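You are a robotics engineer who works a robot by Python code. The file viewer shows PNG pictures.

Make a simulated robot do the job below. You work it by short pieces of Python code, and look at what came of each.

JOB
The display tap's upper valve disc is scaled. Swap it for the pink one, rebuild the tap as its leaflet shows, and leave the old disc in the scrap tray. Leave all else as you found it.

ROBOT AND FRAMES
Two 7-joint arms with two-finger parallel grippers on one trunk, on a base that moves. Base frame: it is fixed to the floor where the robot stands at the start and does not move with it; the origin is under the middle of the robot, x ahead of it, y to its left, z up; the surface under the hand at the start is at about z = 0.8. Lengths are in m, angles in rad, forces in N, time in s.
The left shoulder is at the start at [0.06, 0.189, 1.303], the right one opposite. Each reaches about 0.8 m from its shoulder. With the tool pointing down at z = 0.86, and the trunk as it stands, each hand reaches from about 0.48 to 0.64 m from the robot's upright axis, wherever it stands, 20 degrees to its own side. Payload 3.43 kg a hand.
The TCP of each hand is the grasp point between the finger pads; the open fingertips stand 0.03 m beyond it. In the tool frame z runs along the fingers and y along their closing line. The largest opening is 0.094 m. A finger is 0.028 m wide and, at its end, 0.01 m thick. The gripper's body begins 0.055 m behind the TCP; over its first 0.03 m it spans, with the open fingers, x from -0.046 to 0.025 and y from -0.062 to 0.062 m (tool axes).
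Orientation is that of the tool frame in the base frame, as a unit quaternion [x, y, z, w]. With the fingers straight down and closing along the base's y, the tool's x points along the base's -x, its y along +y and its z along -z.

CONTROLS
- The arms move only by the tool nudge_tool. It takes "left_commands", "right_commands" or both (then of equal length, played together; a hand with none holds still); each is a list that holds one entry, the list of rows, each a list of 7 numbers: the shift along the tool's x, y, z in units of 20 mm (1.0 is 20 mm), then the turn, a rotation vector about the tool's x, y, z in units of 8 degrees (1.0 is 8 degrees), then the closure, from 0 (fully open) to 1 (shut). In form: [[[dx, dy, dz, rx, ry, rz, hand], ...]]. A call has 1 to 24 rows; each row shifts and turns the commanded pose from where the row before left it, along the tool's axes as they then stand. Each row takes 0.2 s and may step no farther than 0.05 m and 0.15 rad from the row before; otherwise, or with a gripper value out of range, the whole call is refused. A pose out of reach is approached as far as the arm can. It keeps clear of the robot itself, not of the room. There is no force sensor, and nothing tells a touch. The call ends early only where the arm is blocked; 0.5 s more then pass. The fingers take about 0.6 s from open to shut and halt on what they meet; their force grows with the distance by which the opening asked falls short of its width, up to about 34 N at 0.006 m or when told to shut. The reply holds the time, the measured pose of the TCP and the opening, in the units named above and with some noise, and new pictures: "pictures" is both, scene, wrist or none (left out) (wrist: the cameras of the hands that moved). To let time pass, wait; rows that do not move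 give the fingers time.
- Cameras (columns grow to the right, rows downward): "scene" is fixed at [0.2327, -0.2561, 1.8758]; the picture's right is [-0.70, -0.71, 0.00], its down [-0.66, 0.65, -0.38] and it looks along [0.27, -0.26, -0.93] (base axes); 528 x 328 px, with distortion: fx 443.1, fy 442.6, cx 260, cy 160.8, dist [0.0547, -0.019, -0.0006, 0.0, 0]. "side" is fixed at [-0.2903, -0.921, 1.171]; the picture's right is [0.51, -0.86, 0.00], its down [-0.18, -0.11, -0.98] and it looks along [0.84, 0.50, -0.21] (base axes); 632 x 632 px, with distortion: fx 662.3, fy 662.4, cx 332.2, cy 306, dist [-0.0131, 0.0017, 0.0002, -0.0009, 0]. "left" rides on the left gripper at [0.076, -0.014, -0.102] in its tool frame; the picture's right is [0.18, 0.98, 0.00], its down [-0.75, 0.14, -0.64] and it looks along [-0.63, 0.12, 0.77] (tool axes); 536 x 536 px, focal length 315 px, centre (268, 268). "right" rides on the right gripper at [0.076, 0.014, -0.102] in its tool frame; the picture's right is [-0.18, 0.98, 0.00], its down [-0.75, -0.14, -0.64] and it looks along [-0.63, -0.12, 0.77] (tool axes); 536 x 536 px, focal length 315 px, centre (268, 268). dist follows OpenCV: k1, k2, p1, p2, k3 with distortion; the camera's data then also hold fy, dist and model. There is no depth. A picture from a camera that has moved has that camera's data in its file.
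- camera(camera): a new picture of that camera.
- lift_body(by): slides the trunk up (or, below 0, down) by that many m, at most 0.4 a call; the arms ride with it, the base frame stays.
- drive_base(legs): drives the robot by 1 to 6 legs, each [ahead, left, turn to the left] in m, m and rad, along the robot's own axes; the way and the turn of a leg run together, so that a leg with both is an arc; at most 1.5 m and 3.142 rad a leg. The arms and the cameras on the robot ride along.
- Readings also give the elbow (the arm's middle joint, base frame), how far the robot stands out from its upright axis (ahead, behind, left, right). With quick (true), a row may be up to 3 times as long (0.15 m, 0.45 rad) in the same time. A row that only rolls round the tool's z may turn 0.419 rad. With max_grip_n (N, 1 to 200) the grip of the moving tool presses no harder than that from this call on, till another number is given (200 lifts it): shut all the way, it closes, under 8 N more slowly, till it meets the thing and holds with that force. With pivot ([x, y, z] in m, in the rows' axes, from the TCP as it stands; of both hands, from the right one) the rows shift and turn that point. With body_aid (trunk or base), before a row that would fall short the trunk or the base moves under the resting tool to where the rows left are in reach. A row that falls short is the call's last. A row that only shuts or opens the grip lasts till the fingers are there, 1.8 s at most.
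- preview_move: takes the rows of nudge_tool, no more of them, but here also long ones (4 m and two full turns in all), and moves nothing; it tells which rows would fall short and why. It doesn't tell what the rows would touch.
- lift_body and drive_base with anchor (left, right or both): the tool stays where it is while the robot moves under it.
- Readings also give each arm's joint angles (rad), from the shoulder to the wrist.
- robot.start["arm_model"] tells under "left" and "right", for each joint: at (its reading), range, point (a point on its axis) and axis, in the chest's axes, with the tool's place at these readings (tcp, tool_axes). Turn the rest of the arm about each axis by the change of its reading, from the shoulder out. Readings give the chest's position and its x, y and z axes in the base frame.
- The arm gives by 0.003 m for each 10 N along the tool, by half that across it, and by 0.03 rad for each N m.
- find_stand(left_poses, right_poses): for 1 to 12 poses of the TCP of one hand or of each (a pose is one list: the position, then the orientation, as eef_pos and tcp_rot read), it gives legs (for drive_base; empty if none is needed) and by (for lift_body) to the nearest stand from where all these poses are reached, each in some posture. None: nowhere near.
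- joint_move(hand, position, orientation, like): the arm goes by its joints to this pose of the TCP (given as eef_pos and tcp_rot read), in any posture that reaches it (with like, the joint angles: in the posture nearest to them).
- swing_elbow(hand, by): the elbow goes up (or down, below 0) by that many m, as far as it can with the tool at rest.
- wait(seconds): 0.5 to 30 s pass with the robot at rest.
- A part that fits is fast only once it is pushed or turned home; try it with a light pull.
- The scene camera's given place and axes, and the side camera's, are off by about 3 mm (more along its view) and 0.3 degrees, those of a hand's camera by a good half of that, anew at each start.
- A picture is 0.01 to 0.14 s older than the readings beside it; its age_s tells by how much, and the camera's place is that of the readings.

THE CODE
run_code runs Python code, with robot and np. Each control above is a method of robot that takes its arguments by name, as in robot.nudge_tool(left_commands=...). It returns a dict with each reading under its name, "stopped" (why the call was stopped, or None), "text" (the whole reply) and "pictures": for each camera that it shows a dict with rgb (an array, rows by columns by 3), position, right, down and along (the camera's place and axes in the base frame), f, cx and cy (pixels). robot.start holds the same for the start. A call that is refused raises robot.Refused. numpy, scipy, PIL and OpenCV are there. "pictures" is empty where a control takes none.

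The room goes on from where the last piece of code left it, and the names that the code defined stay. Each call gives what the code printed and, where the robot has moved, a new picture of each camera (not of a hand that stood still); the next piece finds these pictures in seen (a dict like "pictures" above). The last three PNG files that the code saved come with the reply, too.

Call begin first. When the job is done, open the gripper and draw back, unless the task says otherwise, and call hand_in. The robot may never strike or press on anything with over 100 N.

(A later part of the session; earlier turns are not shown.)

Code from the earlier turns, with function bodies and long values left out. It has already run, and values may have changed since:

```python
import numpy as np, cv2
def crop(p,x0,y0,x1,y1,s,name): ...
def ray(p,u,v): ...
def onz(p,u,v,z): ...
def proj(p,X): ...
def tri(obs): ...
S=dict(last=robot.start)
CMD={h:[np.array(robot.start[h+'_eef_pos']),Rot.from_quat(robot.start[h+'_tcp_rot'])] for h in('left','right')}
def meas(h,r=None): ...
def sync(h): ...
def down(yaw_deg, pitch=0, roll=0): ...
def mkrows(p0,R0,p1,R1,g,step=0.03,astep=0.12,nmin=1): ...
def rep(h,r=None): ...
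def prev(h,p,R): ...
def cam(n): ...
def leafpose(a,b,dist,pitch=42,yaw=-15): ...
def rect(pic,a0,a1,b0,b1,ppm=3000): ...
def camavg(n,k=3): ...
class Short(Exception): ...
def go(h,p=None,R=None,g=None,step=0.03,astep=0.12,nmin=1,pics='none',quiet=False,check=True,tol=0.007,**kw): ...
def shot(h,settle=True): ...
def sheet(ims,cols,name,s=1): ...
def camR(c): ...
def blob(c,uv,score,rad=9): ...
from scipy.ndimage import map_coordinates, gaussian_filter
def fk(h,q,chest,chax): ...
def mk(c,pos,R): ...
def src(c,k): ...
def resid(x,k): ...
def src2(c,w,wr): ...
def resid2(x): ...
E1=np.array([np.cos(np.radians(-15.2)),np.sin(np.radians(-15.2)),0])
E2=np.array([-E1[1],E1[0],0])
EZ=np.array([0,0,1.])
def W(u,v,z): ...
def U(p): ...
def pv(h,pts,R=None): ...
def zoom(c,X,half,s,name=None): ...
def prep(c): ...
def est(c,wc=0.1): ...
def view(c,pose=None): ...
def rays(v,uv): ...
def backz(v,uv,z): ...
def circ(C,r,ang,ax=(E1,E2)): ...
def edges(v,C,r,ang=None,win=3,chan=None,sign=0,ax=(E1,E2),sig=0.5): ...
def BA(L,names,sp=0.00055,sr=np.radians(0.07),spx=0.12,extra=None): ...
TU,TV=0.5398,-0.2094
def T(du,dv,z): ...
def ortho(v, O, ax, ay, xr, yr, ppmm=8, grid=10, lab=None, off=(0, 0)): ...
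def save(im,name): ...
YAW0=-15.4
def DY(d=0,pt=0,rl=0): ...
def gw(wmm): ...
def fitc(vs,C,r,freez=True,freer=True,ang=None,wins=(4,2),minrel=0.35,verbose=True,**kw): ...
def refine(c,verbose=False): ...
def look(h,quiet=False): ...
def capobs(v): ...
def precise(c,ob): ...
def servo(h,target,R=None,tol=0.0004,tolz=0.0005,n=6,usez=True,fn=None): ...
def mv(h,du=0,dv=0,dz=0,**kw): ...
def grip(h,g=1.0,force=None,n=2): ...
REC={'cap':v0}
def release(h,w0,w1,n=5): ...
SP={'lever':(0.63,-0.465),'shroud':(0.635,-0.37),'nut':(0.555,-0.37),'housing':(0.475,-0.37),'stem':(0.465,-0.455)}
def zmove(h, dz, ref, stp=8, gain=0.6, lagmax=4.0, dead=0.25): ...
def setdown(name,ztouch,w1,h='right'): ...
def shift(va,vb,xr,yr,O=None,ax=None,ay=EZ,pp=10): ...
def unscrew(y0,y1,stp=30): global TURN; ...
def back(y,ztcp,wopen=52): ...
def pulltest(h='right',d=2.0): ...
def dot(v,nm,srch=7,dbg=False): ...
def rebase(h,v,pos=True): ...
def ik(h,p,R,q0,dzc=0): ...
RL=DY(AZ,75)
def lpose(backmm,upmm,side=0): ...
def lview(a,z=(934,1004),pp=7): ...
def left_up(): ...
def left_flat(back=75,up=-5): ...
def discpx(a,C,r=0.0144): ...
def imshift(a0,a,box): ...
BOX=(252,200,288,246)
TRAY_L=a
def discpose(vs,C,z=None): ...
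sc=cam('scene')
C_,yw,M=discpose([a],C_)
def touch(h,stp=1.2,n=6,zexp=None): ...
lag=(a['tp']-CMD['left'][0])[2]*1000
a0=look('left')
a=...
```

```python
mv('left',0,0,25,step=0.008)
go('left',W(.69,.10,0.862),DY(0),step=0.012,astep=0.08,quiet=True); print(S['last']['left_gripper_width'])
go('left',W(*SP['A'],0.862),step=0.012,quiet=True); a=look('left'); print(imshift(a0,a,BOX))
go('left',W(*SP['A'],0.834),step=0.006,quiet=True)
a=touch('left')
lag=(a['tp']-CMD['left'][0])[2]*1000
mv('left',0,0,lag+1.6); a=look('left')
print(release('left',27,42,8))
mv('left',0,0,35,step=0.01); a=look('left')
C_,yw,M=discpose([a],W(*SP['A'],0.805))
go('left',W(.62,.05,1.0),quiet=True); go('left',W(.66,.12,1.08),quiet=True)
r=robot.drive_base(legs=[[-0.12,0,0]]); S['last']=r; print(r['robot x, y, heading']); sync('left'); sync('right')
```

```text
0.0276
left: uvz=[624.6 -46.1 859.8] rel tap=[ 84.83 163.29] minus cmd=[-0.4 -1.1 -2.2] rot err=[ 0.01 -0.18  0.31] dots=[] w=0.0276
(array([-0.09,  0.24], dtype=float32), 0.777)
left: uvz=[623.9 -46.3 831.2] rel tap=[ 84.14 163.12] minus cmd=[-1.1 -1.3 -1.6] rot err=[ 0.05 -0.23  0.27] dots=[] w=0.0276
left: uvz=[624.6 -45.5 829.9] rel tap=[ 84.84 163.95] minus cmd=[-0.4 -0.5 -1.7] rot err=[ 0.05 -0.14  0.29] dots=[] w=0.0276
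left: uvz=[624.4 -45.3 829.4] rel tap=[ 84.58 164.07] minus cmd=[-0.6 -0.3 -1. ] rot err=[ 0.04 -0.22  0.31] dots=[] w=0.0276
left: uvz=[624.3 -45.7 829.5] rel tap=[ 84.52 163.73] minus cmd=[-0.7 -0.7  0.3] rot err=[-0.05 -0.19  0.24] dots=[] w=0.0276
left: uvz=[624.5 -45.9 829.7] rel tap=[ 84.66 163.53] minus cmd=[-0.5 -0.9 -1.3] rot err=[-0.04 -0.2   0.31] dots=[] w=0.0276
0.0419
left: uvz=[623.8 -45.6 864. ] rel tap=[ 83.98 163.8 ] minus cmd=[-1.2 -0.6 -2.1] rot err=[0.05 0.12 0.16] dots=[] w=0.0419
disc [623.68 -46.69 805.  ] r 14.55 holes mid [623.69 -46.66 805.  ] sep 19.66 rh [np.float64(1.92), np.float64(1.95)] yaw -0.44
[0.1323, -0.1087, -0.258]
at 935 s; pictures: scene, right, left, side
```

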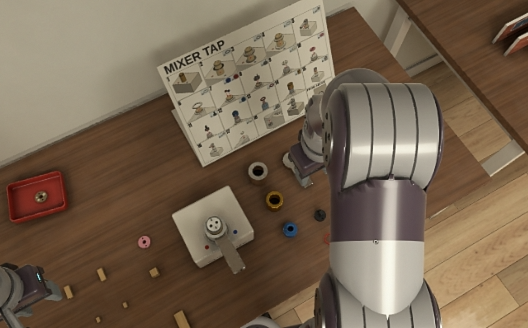

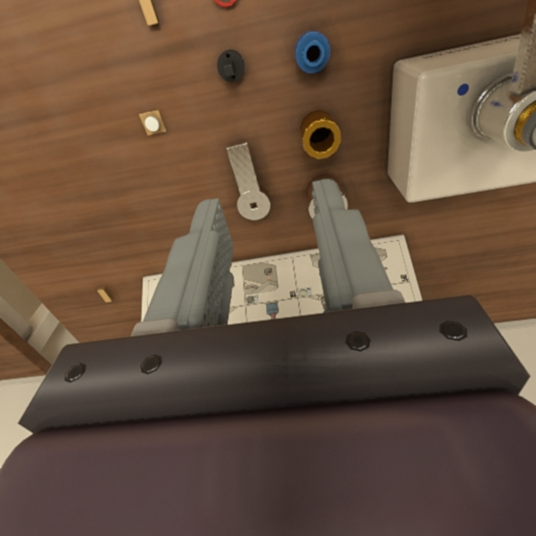

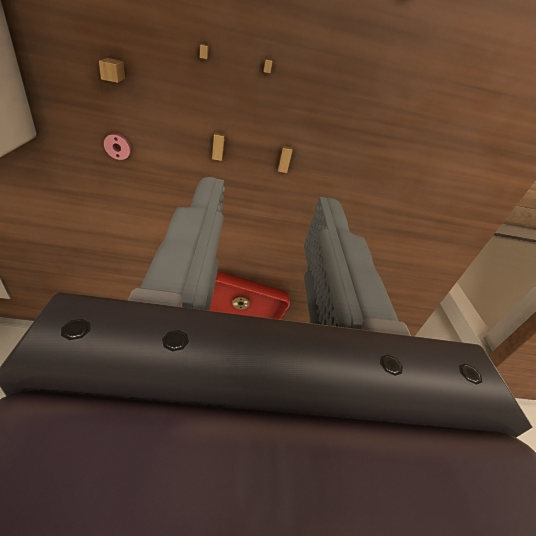

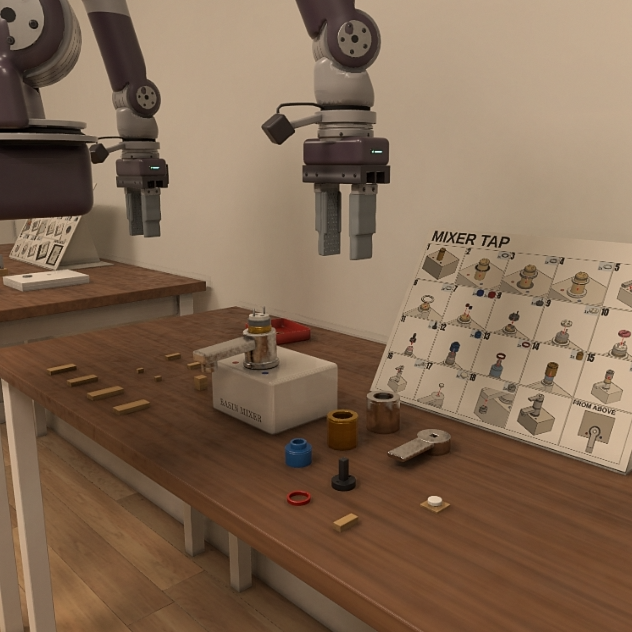

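```python
go('left',W(.56,.2,1.08),DY(0),quiet=True)
go('right',T(0,0,1.06),DY(0),quiet=True,g=gw(60))
go('right',T(0,0,1.012),quiet=True,step=0.012)
PV=[]
for y in(0,90,-60):
    go('right',R=DY(y),astep=0.14,quiet=True); PV.append(look('right'))
go('right',R=DY(0),astep=0.14,quiet=True); PV.append(look('right'))
sheet([ortho(v,T(0,0,0.956),-E2,E1,(-22,22),(-22,22),9,grid=5) for v in PV]+[ortho(v,T(0,0,0.967),-E2,E1,(-22,22),(-22,22),9,grid=5) for v in PV],4,'a.png')
```

```text
right: uvz=[ 540.9 -208.4 1013.1] rel tap=[1.09 0.96] minus cmd=[1.1 1.  1.1] rot err=[ 0.09  0.16 -0.25] dots=['b', 'r'] w=0.0601
right: uvz=[ 541.3 -207.8 1011.8] rel tap=[1.51 1.62] minus cmd=[ 1.5  1.6 -0.2] rot err=[-0.02 -0.16  0.08] dots=['b'] w=0.0601
right: uvz=[ 538.9 -208.5 1012.6] rel tap=[-0.92  0.89] minus cmd=[-0.9  0.9  0.6] rot err=[-0.13 -0.01 -0.01] dots=['r'] w=0.0601
right: uvz=[ 540.3 -208.3 1012. ] rel tap=[0.52 1.09] minus cmd=[ 0.5  1.1 -0. ] rot err=[ 0.01 -0.01  0.24] dots=['b', 'r'] w=0.0601
at 952 s; pictures: scene, right, left, side, a.png
```

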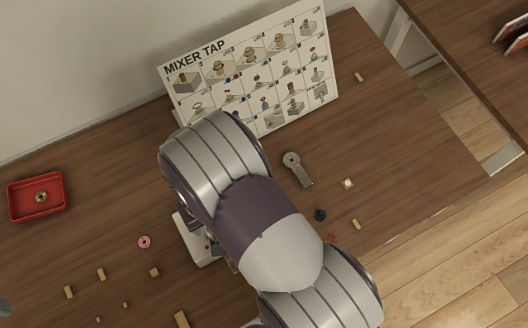

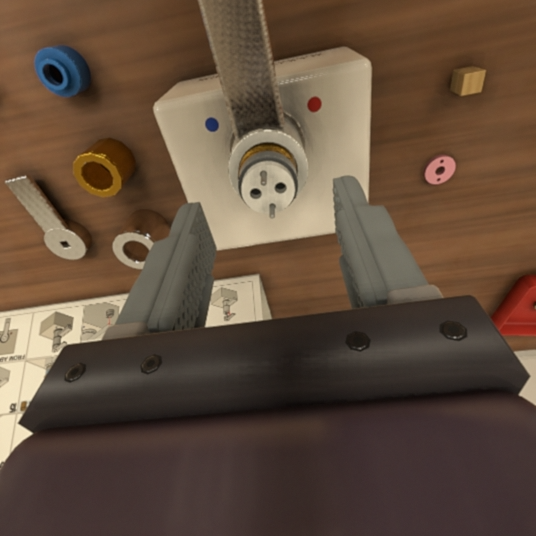

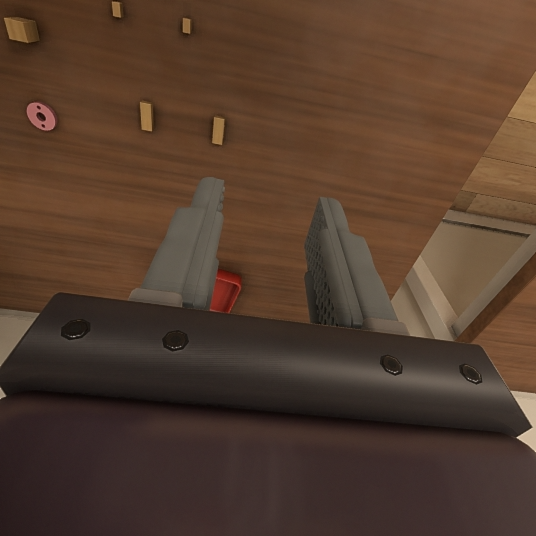

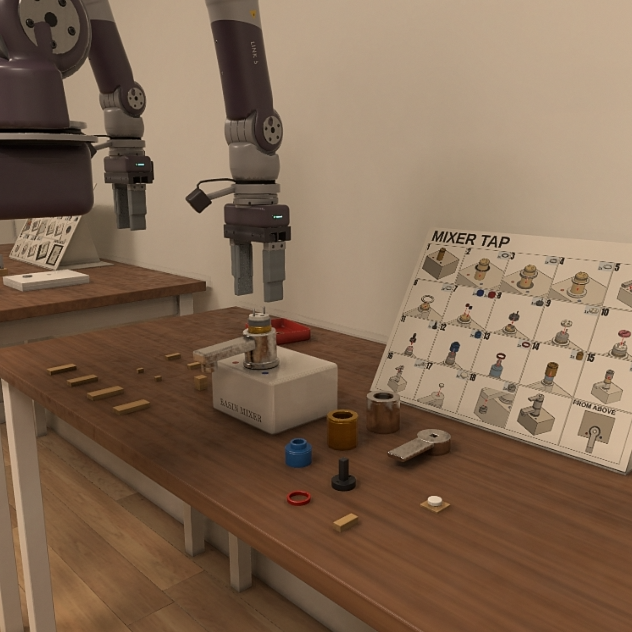

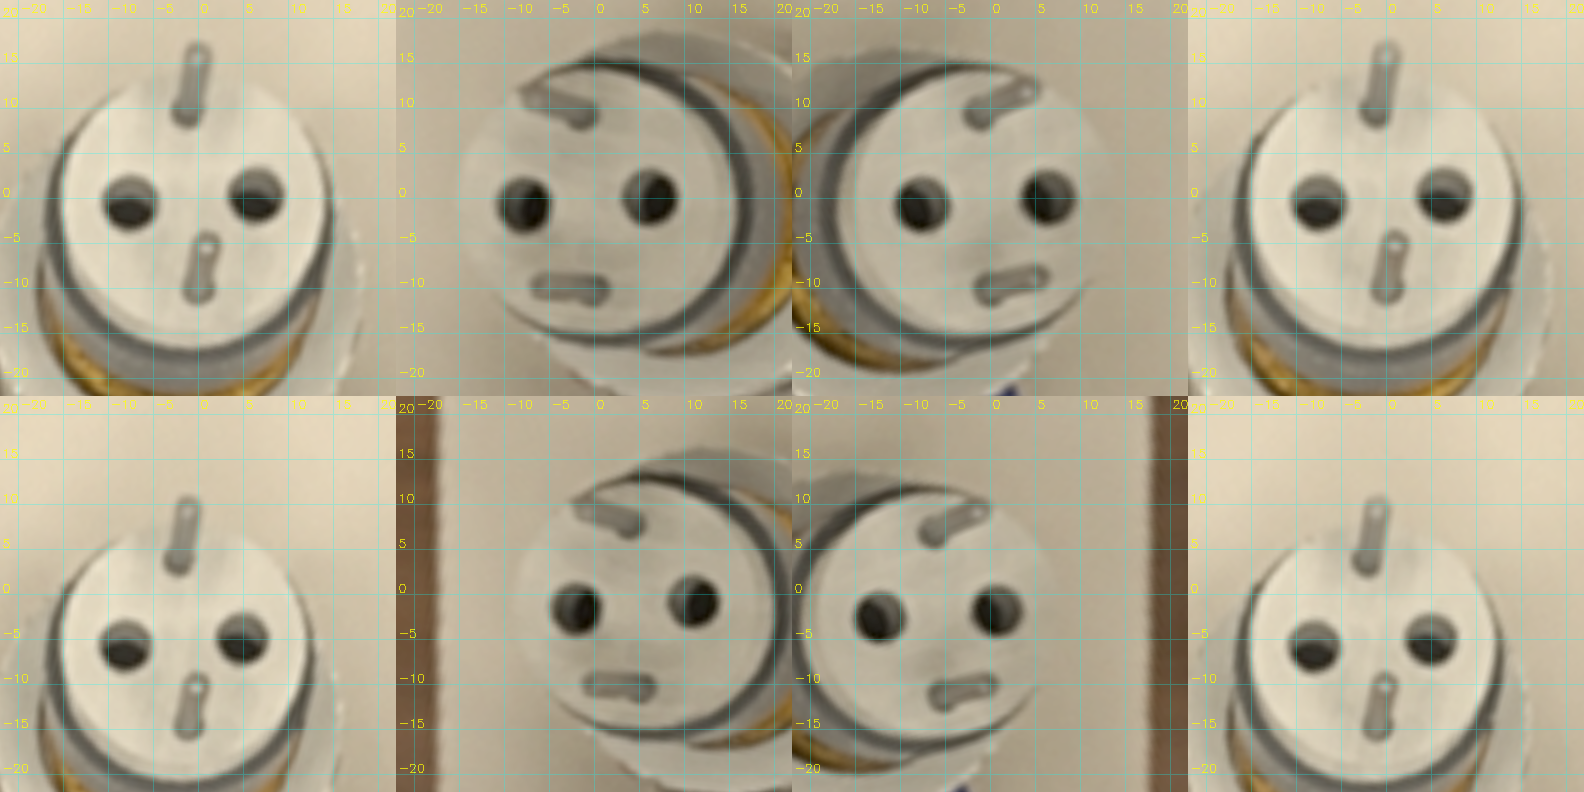

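```python
def ports(vs,z=0.956,C0=None):
    C0=T(-0.0003,0.0005,z) if C0 is None else C0
    H=[fitc(vs,C0+E2*s*0.007,0.003,freez=False,wins=(3,2),sign=1,verbose=False,ang=np.linspace(0,2*np.pi,24,endpoint=False)) for s in(1,-1)]
    d=U(H[0][0]-H[1][0]); M=(H[0][0]+H[1][0])/2; yaw=np.degrees(np.arctan2(-d[0],d[1]))
    print('ports mid rel tap',np.round((U(M)[:2]-[TU,TV])*1000,2),'yaw',round(yaw,2),'sep',round(np.hypot(*d[:2])*1000,2),'r',[round(float(h[1])*1000,2) for h in H]); return M,yaw
for v in PV: ports([v])
go('right',R=DY(3.5),g=gw(44),quiet=True)
mv('right',0,0,-37,step=0.008)
v=servo('right',T(-0.0002,0.0005,0.9738),tol=0.0003,tolz=0.0006,n=8)
print(grip('right',1.0,8,6)); v=look('right'); M,yw=ports([v])
zoom(cam('side'),T(0,0,0.95),25,14,'b.png')
```

```text
ports mid rel tap [-0.06  0.57] yaw 3.34 sep 13.99 r [3.09, 3.08]
ports mid rel tap [-0.33  0.86] yaw 3.51 sep 13.95 r [3.03, 3.1]
ports mid rel tap [-0.31  0.53] yaw 3.19 sep 13.97 r [3.08, 3.03]
ports mid rel tap [-0.05  0.5 ] yaw 3.48 sep 14.01 r [3.09, 3.11]
right servo 3: err=[ 0.04 -0.17  0.18] uvz=[ 539.6 -209.1  974. ] minus cmd=[-0.2  2.   0.4] rot err=[0.09 0.14 0.1 ] dots=['b', 'r'] w=0.044
0.033
right: uvz=[ 539.9 -208.4  974.4] rel tap=[0.08 0.96] minus cmd=[0.1 2.6 0.8] rot err=[-0.24  0.05  0.05] dots=['b', 'r'] w=0.033
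ports mid rel tap [-0.25  1.19] yaw 3.41 sep 14.06 r [3.19, 3.18]
at 961 s; pictures: scene, right, side, b.png
```

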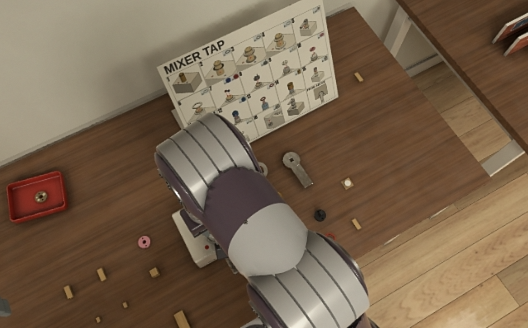

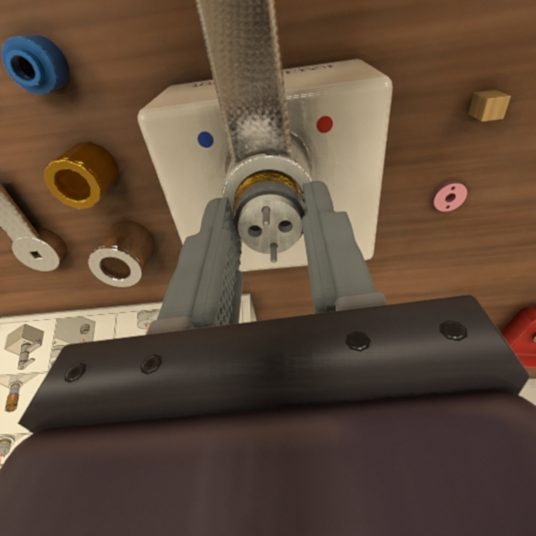

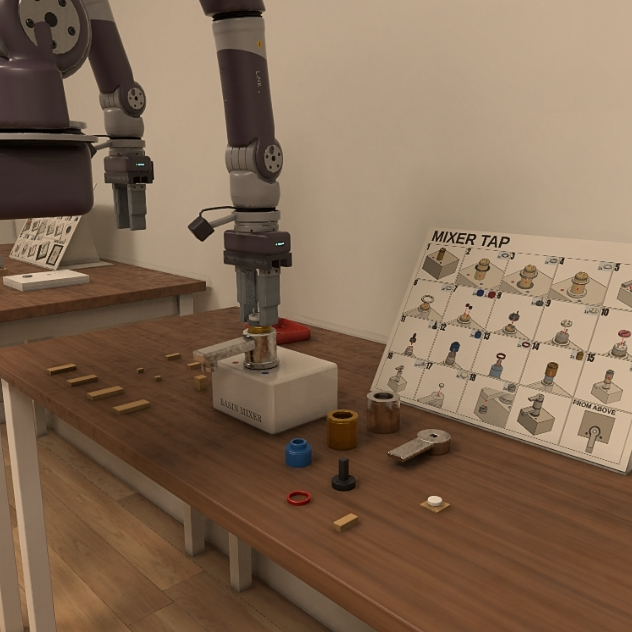

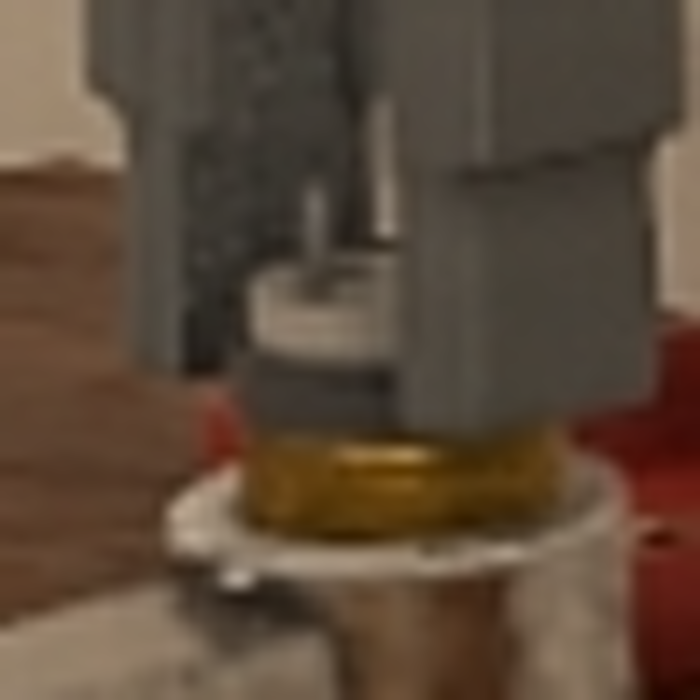

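```python
go('right',CMD['right'][0]+W(0.0002,-0.0011,-0.0005),DY(0),astep=0.03,quiet=True)
for i in range(5):
    v=look('right'); M,yw=ports([v],C0=T(0,0,0.956)); e=(np.array([TU,TV])-U(M)[:2])*1000
    if np.hypot(*e)<0.3: break
    mv('right',e[0]*0.9,e[1]*0.9,0)
print(release('right',31,44,10))
mv('right',0,0,38,step=0.008)
v=look('right'); M,yw=ports([v],C0=T(0,0,0.956))
save(ortho(v,T(0,0,0.956),-E2,E1,(-22,22),(-26,22),14,grid=5),'a.png')
```

```text
right: uvz=[ 541.1 -210.4  974.4] rel tap=[ 1.25 -0.98] minus cmd=[1.  1.8 1.3] rot err=[0.08 0.01 0.01] dots=['b', 'r'] w=0.033
ports mid rel tap [ 0.97 -0.6 ] yaw -0.39 sep 14.08 r [3.19, 3.18]
right: uvz=[ 540.  -209.9  974.4] rel tap=[ 0.21 -0.52] minus cmd=[0.9 1.7 1.3] rot err=[ 0.   -0.06  0.04] dots=['b', 'r'] w=0.033
ports mid rel tap [-0.04 -0.16] yaw -0.28 sep 14.08 r [3.17, 3.18]
0.0441
right: uvz=[ 539.5 -209.3 1011.4] rel tap=[-0.25  0.07] minus cmd=[0.4 2.3 0.3] rot err=[ 0.01 -0.33  0.03] dots=['b', 'r'] w=0.0441
ports mid rel tap [-0.26 -0.13] yaw -0.24 sep 14.03 r [3.08, 3.11]
at 968 s; pictures: scene, right, side, a.png
```

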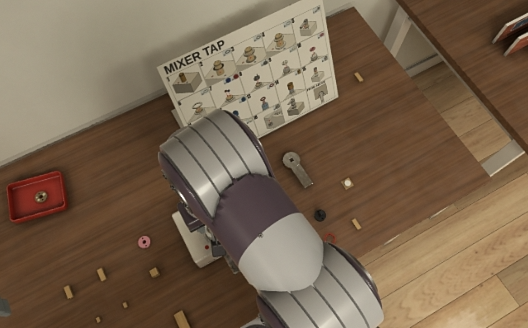

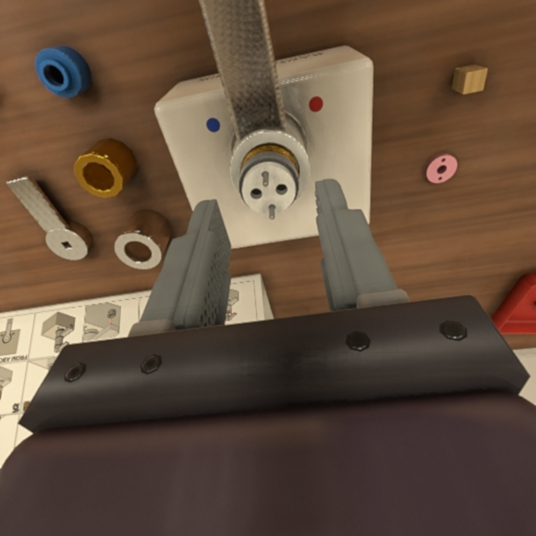

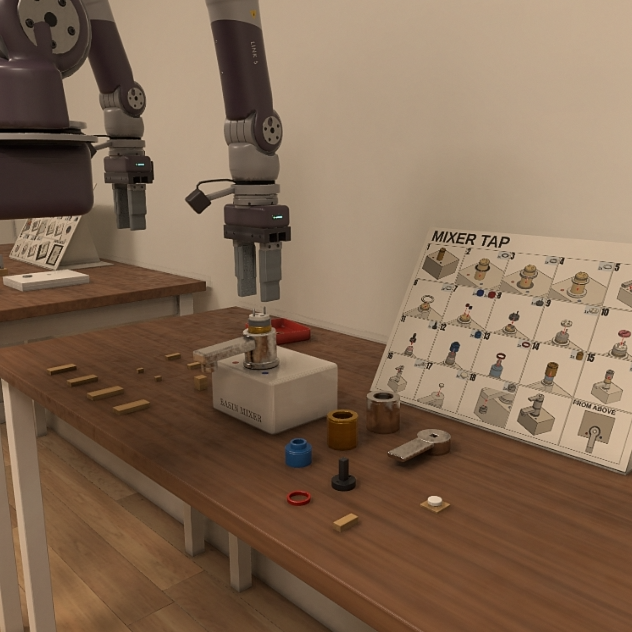

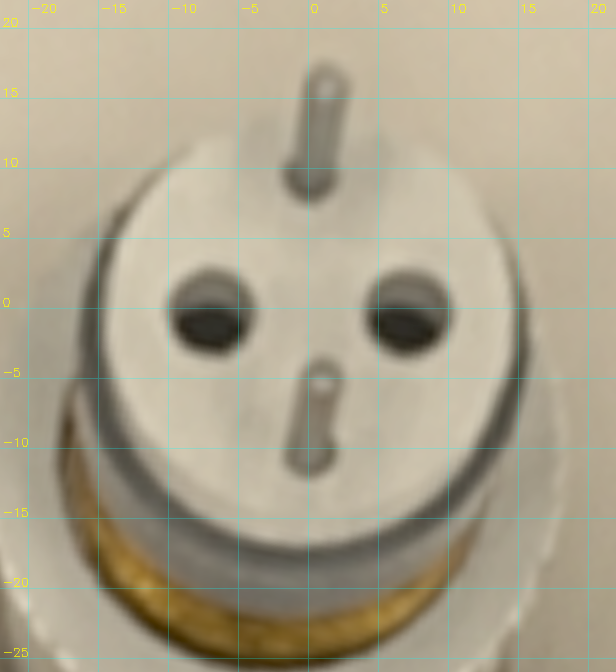

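```python
PINC=M.copy()
mv('right',0,0,40,step=0.015)
go('right',W(*SP['A'],1.05),quiet=True)
go('right',W(.6237,-.0467,0.865),quiet=True)
v=look('right'); C_,yw,M=discpose([v],W(.6237,-.0467,0.805))
go('right',C_*[1,1,0]+[0,0,0.836],DY(yw),step=0.008,quiet=True)
def rel(v,C,r=0.0144):
    c2,_,_=discpose([v],C); return c2
v=look('right'); C2=rel(v,C_)
v=servo('right',C2*[1,1,0]+[0,0,0.8333],tol=0.0005,tolz=0.001,n=5)
v=touch('right')
zt_=v['tp'][2]; lag=(v['tp']-CMD['right'][0])[2]*1000; print('touch',zt_)
mv('right',0,0,lag+0.6); v=look('right')
```

```text
right: uvz=[624.8 -45.5 863.8] rel tap=[ 84.97 163.9 ] minus cmd=[ 1.1  1.2 -1.2] rot err=[ 0.01 -0.32  0.  ] dots=[] w=0.0441
disc [623.06 -45.81 805.  ] r 14.61 holes mid [623.11 -45.8  805.  ] sep 19.54 rh [np.float64(1.81), np.float64(1.79)] yaw -0.19
right: uvz=[623.4 -44.5 836. ] rel tap=[ 83.6  164.94] minus cmd=[0.3 1.4 0. ] rot err=[-0.   -0.28  0.18] dots=[] w=0.0441
disc [622.42 -46.29 805.  ] r 14.58 holes mid [622.44 -46.27 805.  ] sep 19.48 rh [np.float64(1.88), np.float64(1.84)] yaw -0.22
right servo 4: err=[-0.47 -0.23 -1.22] uvz=[621.9 -46.5 832.1] minus cmd=[ 0.1  1.4 -0.8] rot err=[-0.02 -0.28  0.21] dots=[] w=0.0441
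right: uvz=[622.6 -46.  832.1] rel tap=[ 82.81 163.41] minus cmd=[0.8 1.9 0.3] rot err=[ 0.02 -0.33  0.19] dots=[] w=0.0441
right: uvz=[621.  -46.9 829.3] rel tap=[ 81.22 162.46] minus cmd=[-0.8  0.9 -1.2] rot err=[-0.01 -0.32  0.21] dots=[] w=0.0441
right: uvz=[621.2 -46.6 829.5] rel tap=[ 81.45 162.77] minus cmd=[-0.6  1.3  0.2] rot err=[ 0.   -0.22  0.23] dots=[] w=0.044
right: uvz=[622.1 -46.3 828.9] rel tap=[ 82.32 163.1 ] minus cmd=[0.3 1.6 0.8] rot err=[-0.   -0.04  0.26] dots=[] w=0.044
touch 0.8289354245255054
right: uvz=[622.  -46.2 829.1] rel tap=[ 82.2 163.2] minus cmd=[ 0.2  1.7 -0.4] rot err=[-0.01 -0.01  0.22] dots=[] w=0.044
at 986 s; pictures: scene, right, side
```

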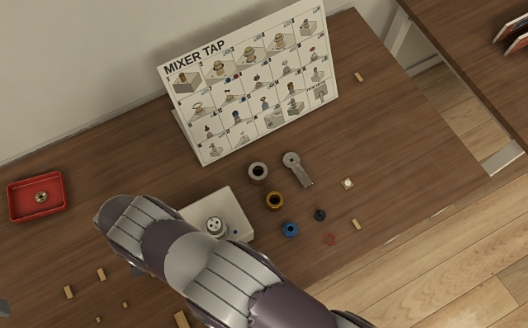

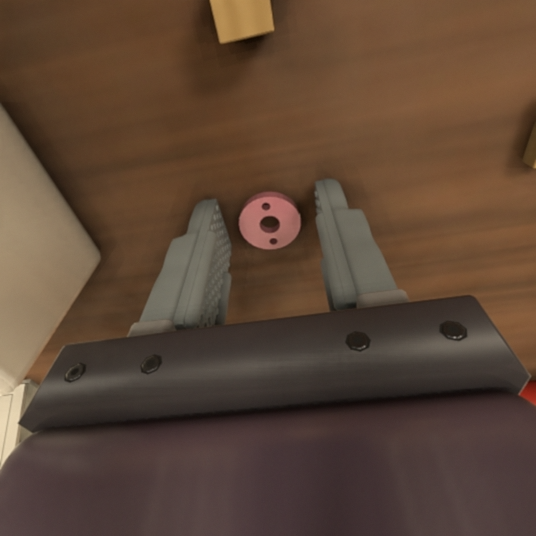

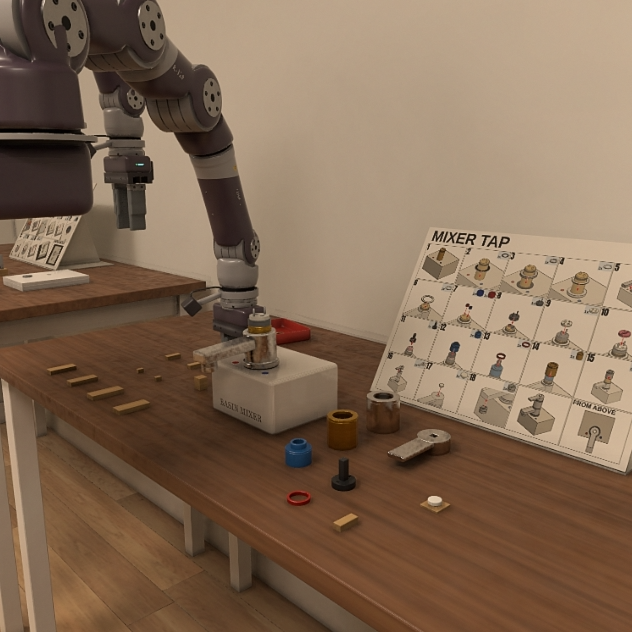

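```python
vt=v
mv('right',0,0,1.0); v=look('right'); print(imshift(vt,v,(245,195,295,248)))
print(grip('right',1.0,16,6)); v0=look('right'); PKG=v0
Cg,ywg,Mg=discpose([v0],W(.6224,-.0463,0.805))
print('disc in tool frame',v0['tR'].inv().apply(Mg-v0['tp'])*1000)
mv('right',0,0,6,step=0.003)
for i in range(2):
    robot.wait(seconds=2); v=look('right',True); print(v['w'],imshift(v0,v,BOX))
sheet([x['rgb'][160:280,200:340] for x in(REC['old'],v0,v)],3,'a.png',3.6)
```

```text
right: uvz=[623.  -46.2 830.1] rel tap=[ 83.16 163.18] minus cmd=[ 1.1  1.7 -0.4] rot err=[-0.08 -0.11  0.21] dots=[] w=0.044
(array([ 0.69, -2.26], dtype=float32), 0.995)
0.0278
right: uvz=[623.6 -45.7 830.1] rel tap=[ 83.84 163.73] minus cmd=[ 1.8  2.2 -0.4] rot err=[ 0.05 -0.12  0.19] dots=[] w=0.0278
disc [624.47 -45.24 805.  ] r 14.56 holes mid [624.46 -45.18 805.  ] sep 19.51 rh [np.float64(1.88), np.float64(1.84)] yaw -0.41
disc in tool frame [-0.7749  0.473  25.1513]
0.0278 (array([-0.01, -0.01], dtype=float32), 0.997)
0.0278 (array([-0.01, -0.  ], dtype=float32), 0.997)
at 996 s; pictures: scene, right, side, a.png
```

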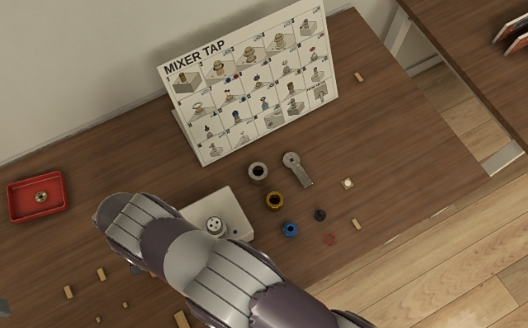

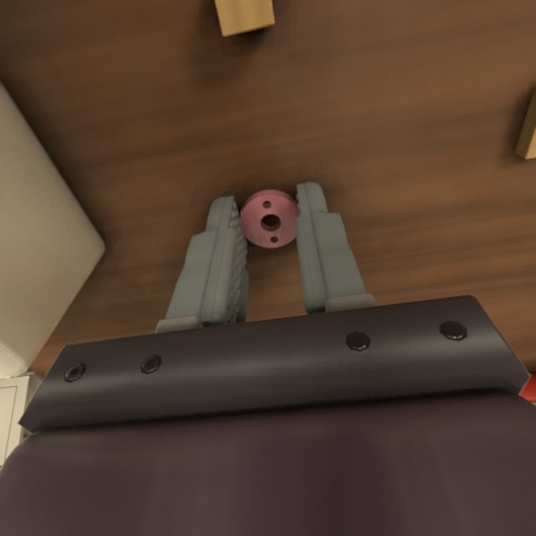

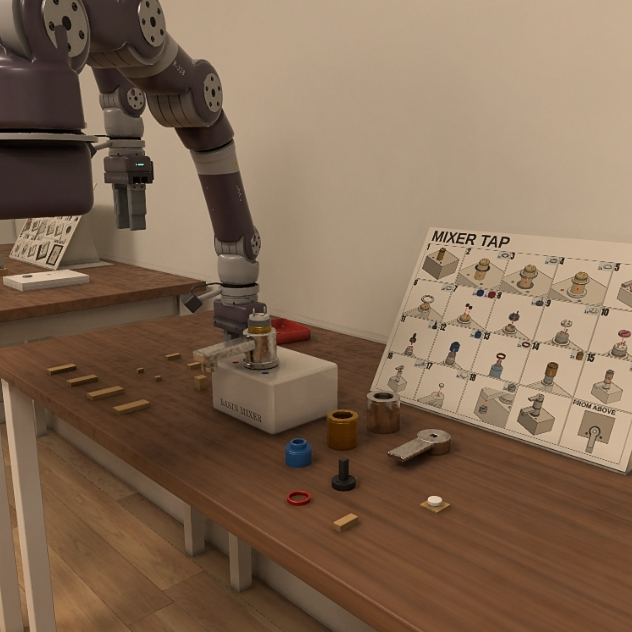

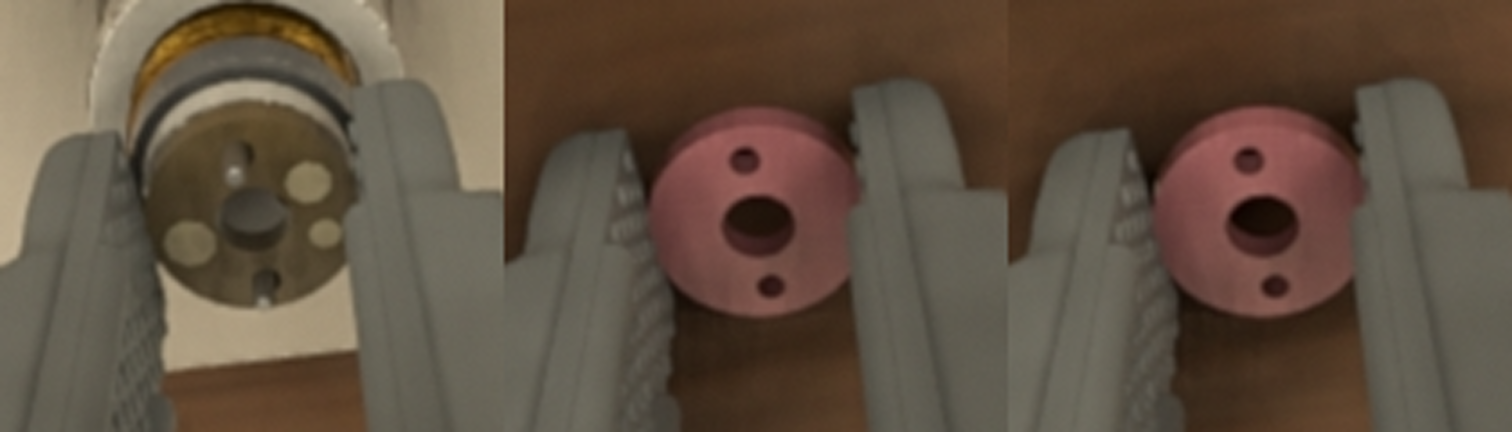

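```python
OFFP=v0['tR'].inv().apply(Mg-v0['tp'])
mv('right',0,0,30,step=0.008)
go('right',W(*SP['A'],1.03),step=0.015,quiet=True)
go('right',T(0,0,1.03),DY(0.0),step=0.015,quiet=True)
def left_flat(back=75,up=-5):
    go('left',W(.58,.028,1.08),DY(-15,0),g=1.0,quiet=True,max_grip_n=15)
    q=S['last']['left_joint angles']; az=np.degrees(q[0]+S['last']['robot x, y, heading'][2])-YAW0; print('az',az)
    go('left',R=DY(az,0),quiet=True)
    d=W(np.cos(np.radians(az)),np.sin(np.radians(az)),0)
    go('left',CMD['left'][0]+d*0.025-EZ*0.03,DY(az,75),quiet=True)
    go('left',W(.54,-.04,1.035),DY(-50,75),quiet=True)
    go('left',lpose(90,10),RL,quiet=True)
    go('left',lpose(back,up),RL,step=0.01); print(S['last']['left_joint angles'])
left_flat(70,-5)
part=lambda off:(lambda v:v['tp']+v['tR'].apply(off))
mv('right',0,0,-27,step=0.008)
v=servo('right',T(-0.0002,-0.0001,0.9765),fn=part(OFFP),tol=0.0003,tolz=0.0008,n=10)
print(imshift(v0,v,BOX),'yaw',np.degrees((v['tR']*DY().inv()).as_rotvec()))
a=look('left',True)
save(lview(a,(935,985),16),'a.png')
zoom(v,T(0,0,0.97),45,9,'b.png')
```

```text
az -14.393805346802809
left t=1012.2 pos=[ 0.4655 -0.2496  1.0104] err_mm=[-1.2 -0.6  0.3] err_deg=[-0.   -0.26  0.19] w=0.0003 stop=None
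[-0.194, 0.899, 0.901, 1.541, -1.082, -1.4, -0.188]
right servo 5: err=[-0.19  0.18  0.27] uvz=[ 538.6 -209.8 1001.9] minus cmd=[-0.5  1.3  0.7] rot err=[-0.09  0.    0.03] dots=['b', 'r'] w=0.0278
(array([ 0.16, -0.37], dtype=float32), 0.825) yaw [-0.0858  0.0253  0.0298]
at 1019 s; pictures: scene, right, left, side, a.png, b.png
```

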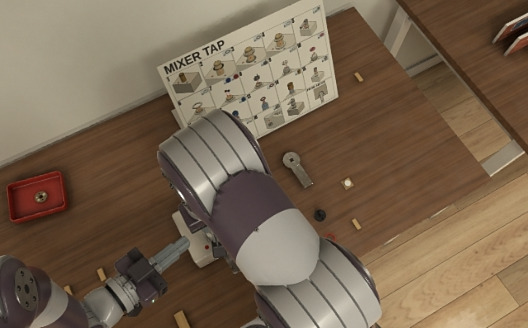

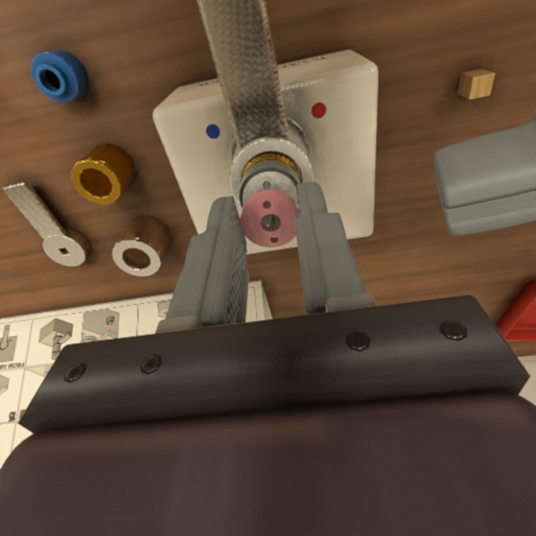

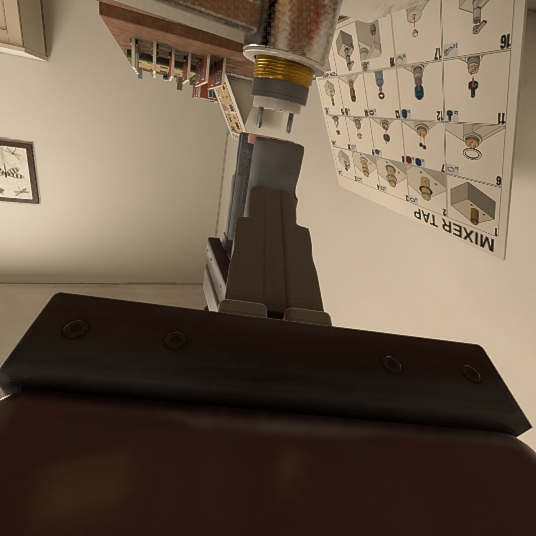

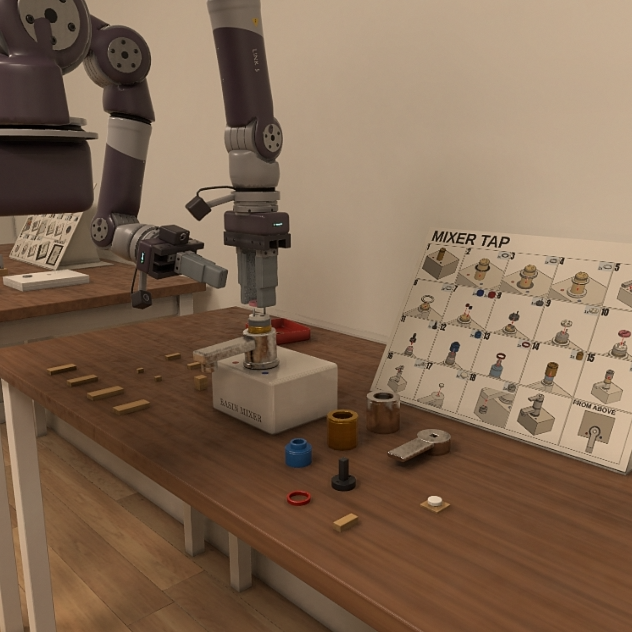

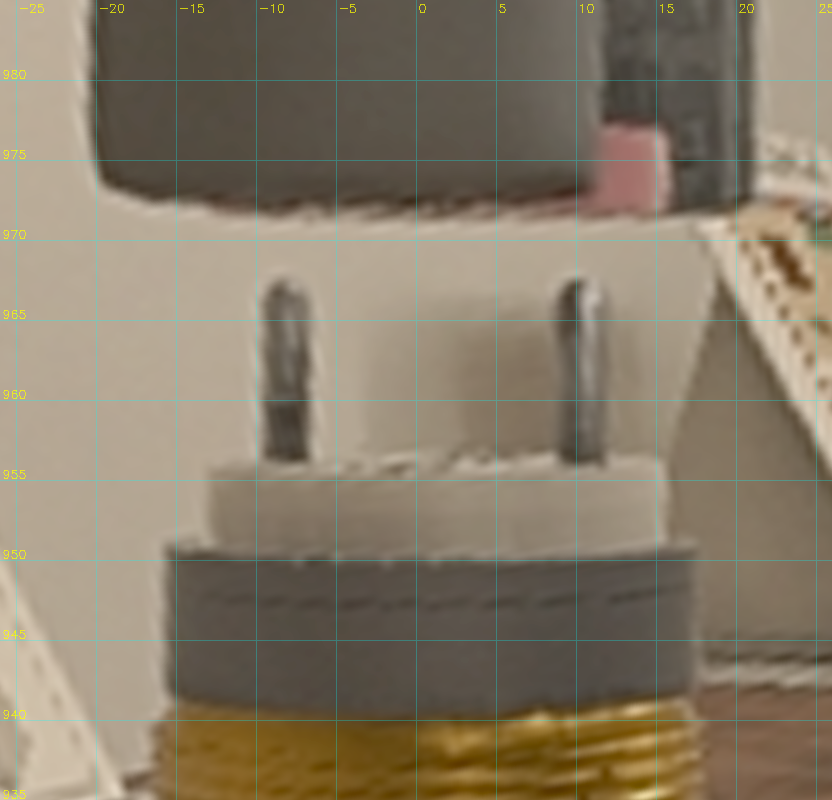

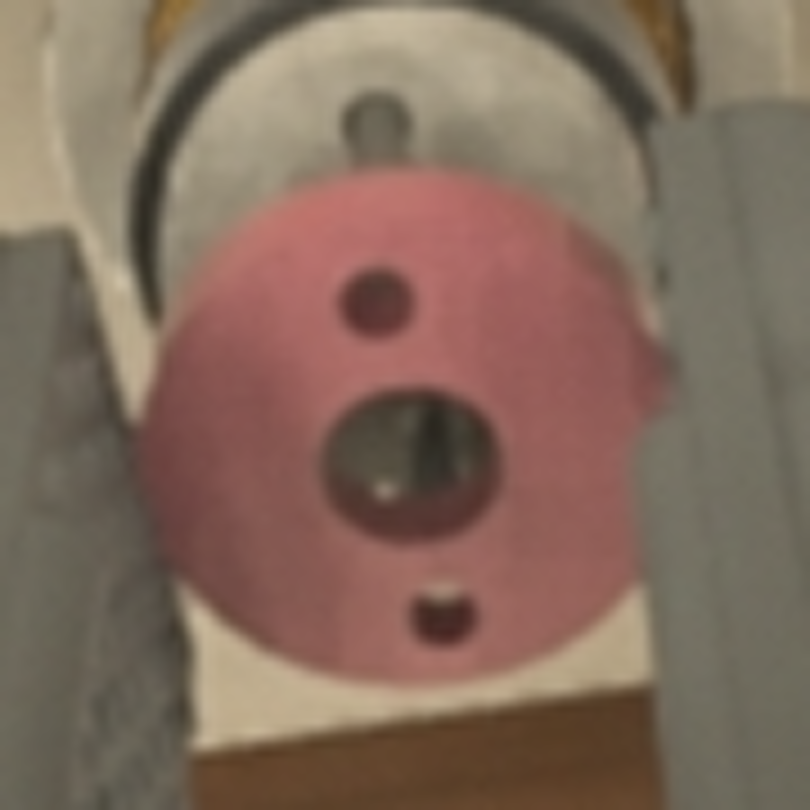

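```python
def insert(h,off,refxy,steps,gain=0.7,lagstop=1.6,viewfn=None,lag0=None,dead=0.2):
    v=look(h,True); ims=[]
    if lag0 is None: lag0=0.0
    for dz in steps:
        p=v['tp']+v['tR'].apply(off); e=U(np.array([refxy[0],refxy[1],0])-p*[1,1,0])*1000; e=np.where(np.abs(e)>dead,e,0)
        mv(h,e[0]*gain,e[1]*gain,-dz,step=0.003); v=look(h,True); p=v['tp']+v['tR'].apply(off)
        lag=U(v['tp']-CMD[h][0])*1000
        print(f"  part z={p[2]*1000:.1f} tcp z={v['tp'][2]*1000:.1f} off={np.round(U(p*[1,1,0]-[refxy[0],refxy[1],0])[:2]*1000,2)} minus cmd={np.round(lag,1)} rot={np.round(U(np.degrees((v['tR']*CMD[h][1].inv()).as_rotvec())),2)} {list(v['c']['ob'])} w={v['w']}")
        if viewfn: ims.append(viewfn())
        if lag[2]-lag0>lagstop: print('  contact'); break
    return v,ims
lv=lambda z=(935,985),pp=7:(lambda:lview(look('left',True),z,pp))
v,ims=insert('right',OFFP,T(-0.0002,-0.0001,0),[2.5,2,2,2],viewfn=lv(),lag0=0.4)
sheet(ims,4,'a.png'); zoom(v,T(0,0,0.965),45,9,'b.png')
```

```text
part z=974.5 tcp z=999.6 off=[0.41 0.44] minus cmd=[0.1 1.5 0.8] rot=[-0.08 -0.01  0.02] ['b', 'r'] w=0.0278
  part z=971.7 tcp z=996.8 off=[ 0.3  -0.97] minus cmd=[0.2 0.4 0.1] rot=[-0.11 -0.02  0.02] ['b', 'r'] w=0.0277
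  part z=970.0 tcp z=995.1 off=[-0.68 -0.45] minus cmd=[-0.5  0.3  0.3] rot=[-0.11 -0.   -0.03] ['b', 'r'] w=0.0277
  part z=967.7 tcp z=992.9 off=[0.64 0.07] minus cmd=[0.3 0.5 0.1] rot=[-0.1  -0.02 -0.03] ['b', 'r'] w=0.0277
at 1026 s; pictures: scene, right, side, a.png, b.png
```

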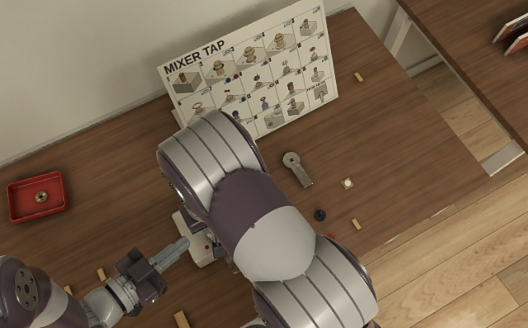

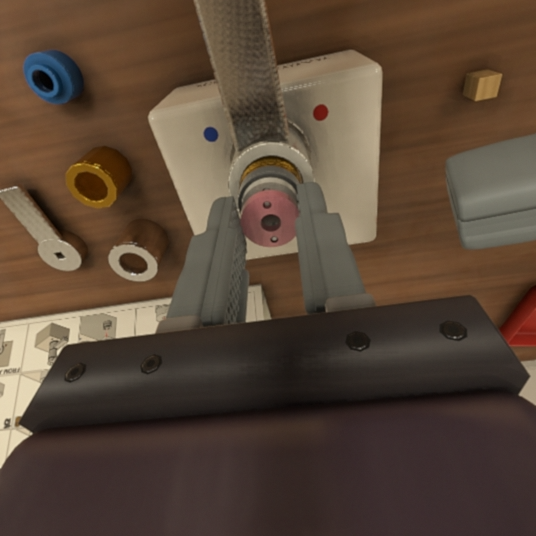

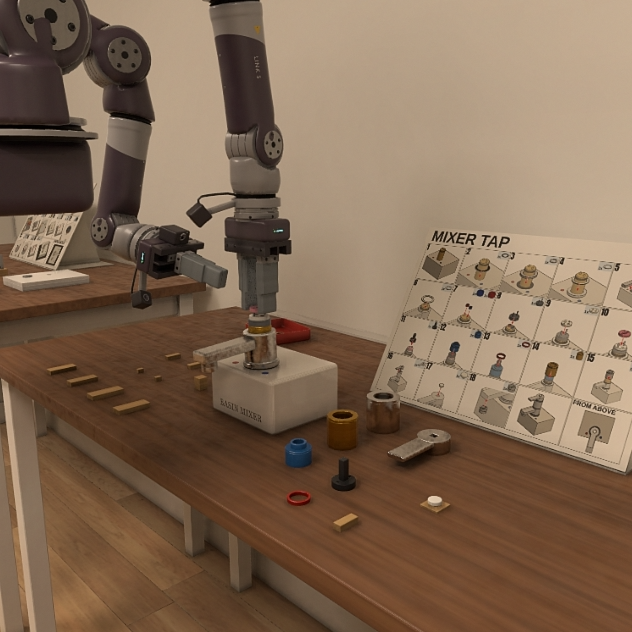

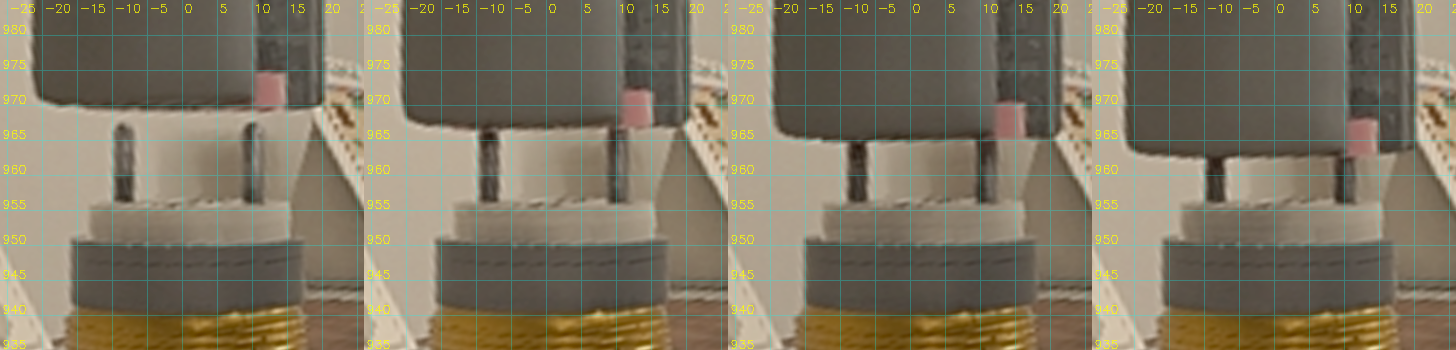

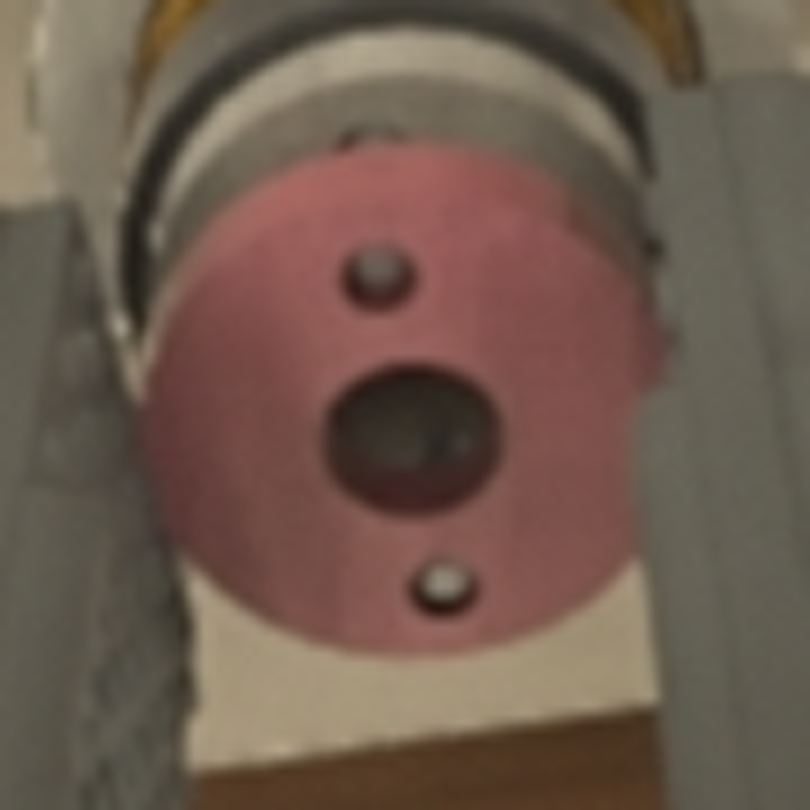

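```python
v,ims=insert('right',OFFP,T(-0.0002,-0.0001,0),[2.5,2.5,1.5,1.2,1.0],viewfn=lv(),lag0=0.3,gain=0.5,lagstop=1.3)
lag=(v['tp']-CMD['right'][0])[2]*1000
mv('right',0,0,lag-0.3); v=look('right')
print(release('right',26,42,10))
mv('right',0,0,26,step=0.006); v=look('right'); a=look('left',True); PINK_L=a
C_,yw,M=discpose([v],T(0,0,0.961))
sheet(ims,5,'a.png'); 
sheet([lview(a,(930,980),13),ortho(v,T(0,0,0.961),-E2,E1,(-26,26),(-28,22),13,grid=5)],2,'b.png')
```

```text
part z=964.8 tcp z=990.0 off=[0.71 0.39] minus cmd=[ 0.7  0.8 -0.3] rot=[-0.1  -0.03  0.01] ['b', 'r'] w=0.0277
  part z=962.5 tcp z=987.6 off=[0.47 0.17] minus cmd=[ 0.8  0.8 -0.1] rot=[-0.11 -0.02 -0.07] ['b', 'r'] w=0.0277
  part z=961.2 tcp z=986.3 off=[0.66 0.5 ] minus cmd=[1.2 1.1 0.1] rot=[-0.11 -0.06 -0.03] ['b', 'r'] w=0.0277
  part z=961.0 tcp z=986.1 off=[0.17 0.03] minus cmd=[1.1 0.9 1.1] rot=[-0.07 -0.04  0.03] ['b', 'r'] w=0.0278
  part z=961.0 tcp z=986.1 off=[ 0.09 -0.53] minus cmd=[1.  0.3 2.1] rot=[-0.04 -0.01  0.05] ['b', 'r'] w=0.0278
  contact
right: uvz=[ 538.8 -210.7  986.2] rel tap=[-1.03 -1.31] minus cmd=[0.9 0.1 0.4] rot err=[-0.03 -0.11  0.02] dots=['b', 'r'] w=0.0278
0.0419
right: uvz=[ 537.8 -209.8 1012.4] rel tap=[-2.02 -0.36] minus cmd=[-0.1  1.   0.6] rot err=[-0.23 -0.13 -0.01] dots=['b', 'r'] w=0.0419
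disc [ 538.41 -209.84  961.  ] r 14.19 holes mid [ 539.77 -210.22  961.  ] sep 19.67 rh [np.float64(2.04), np.float64(2.0)] yaw -0.55
at 1040 s; pictures: scene, right, side, a.png, b.png
```

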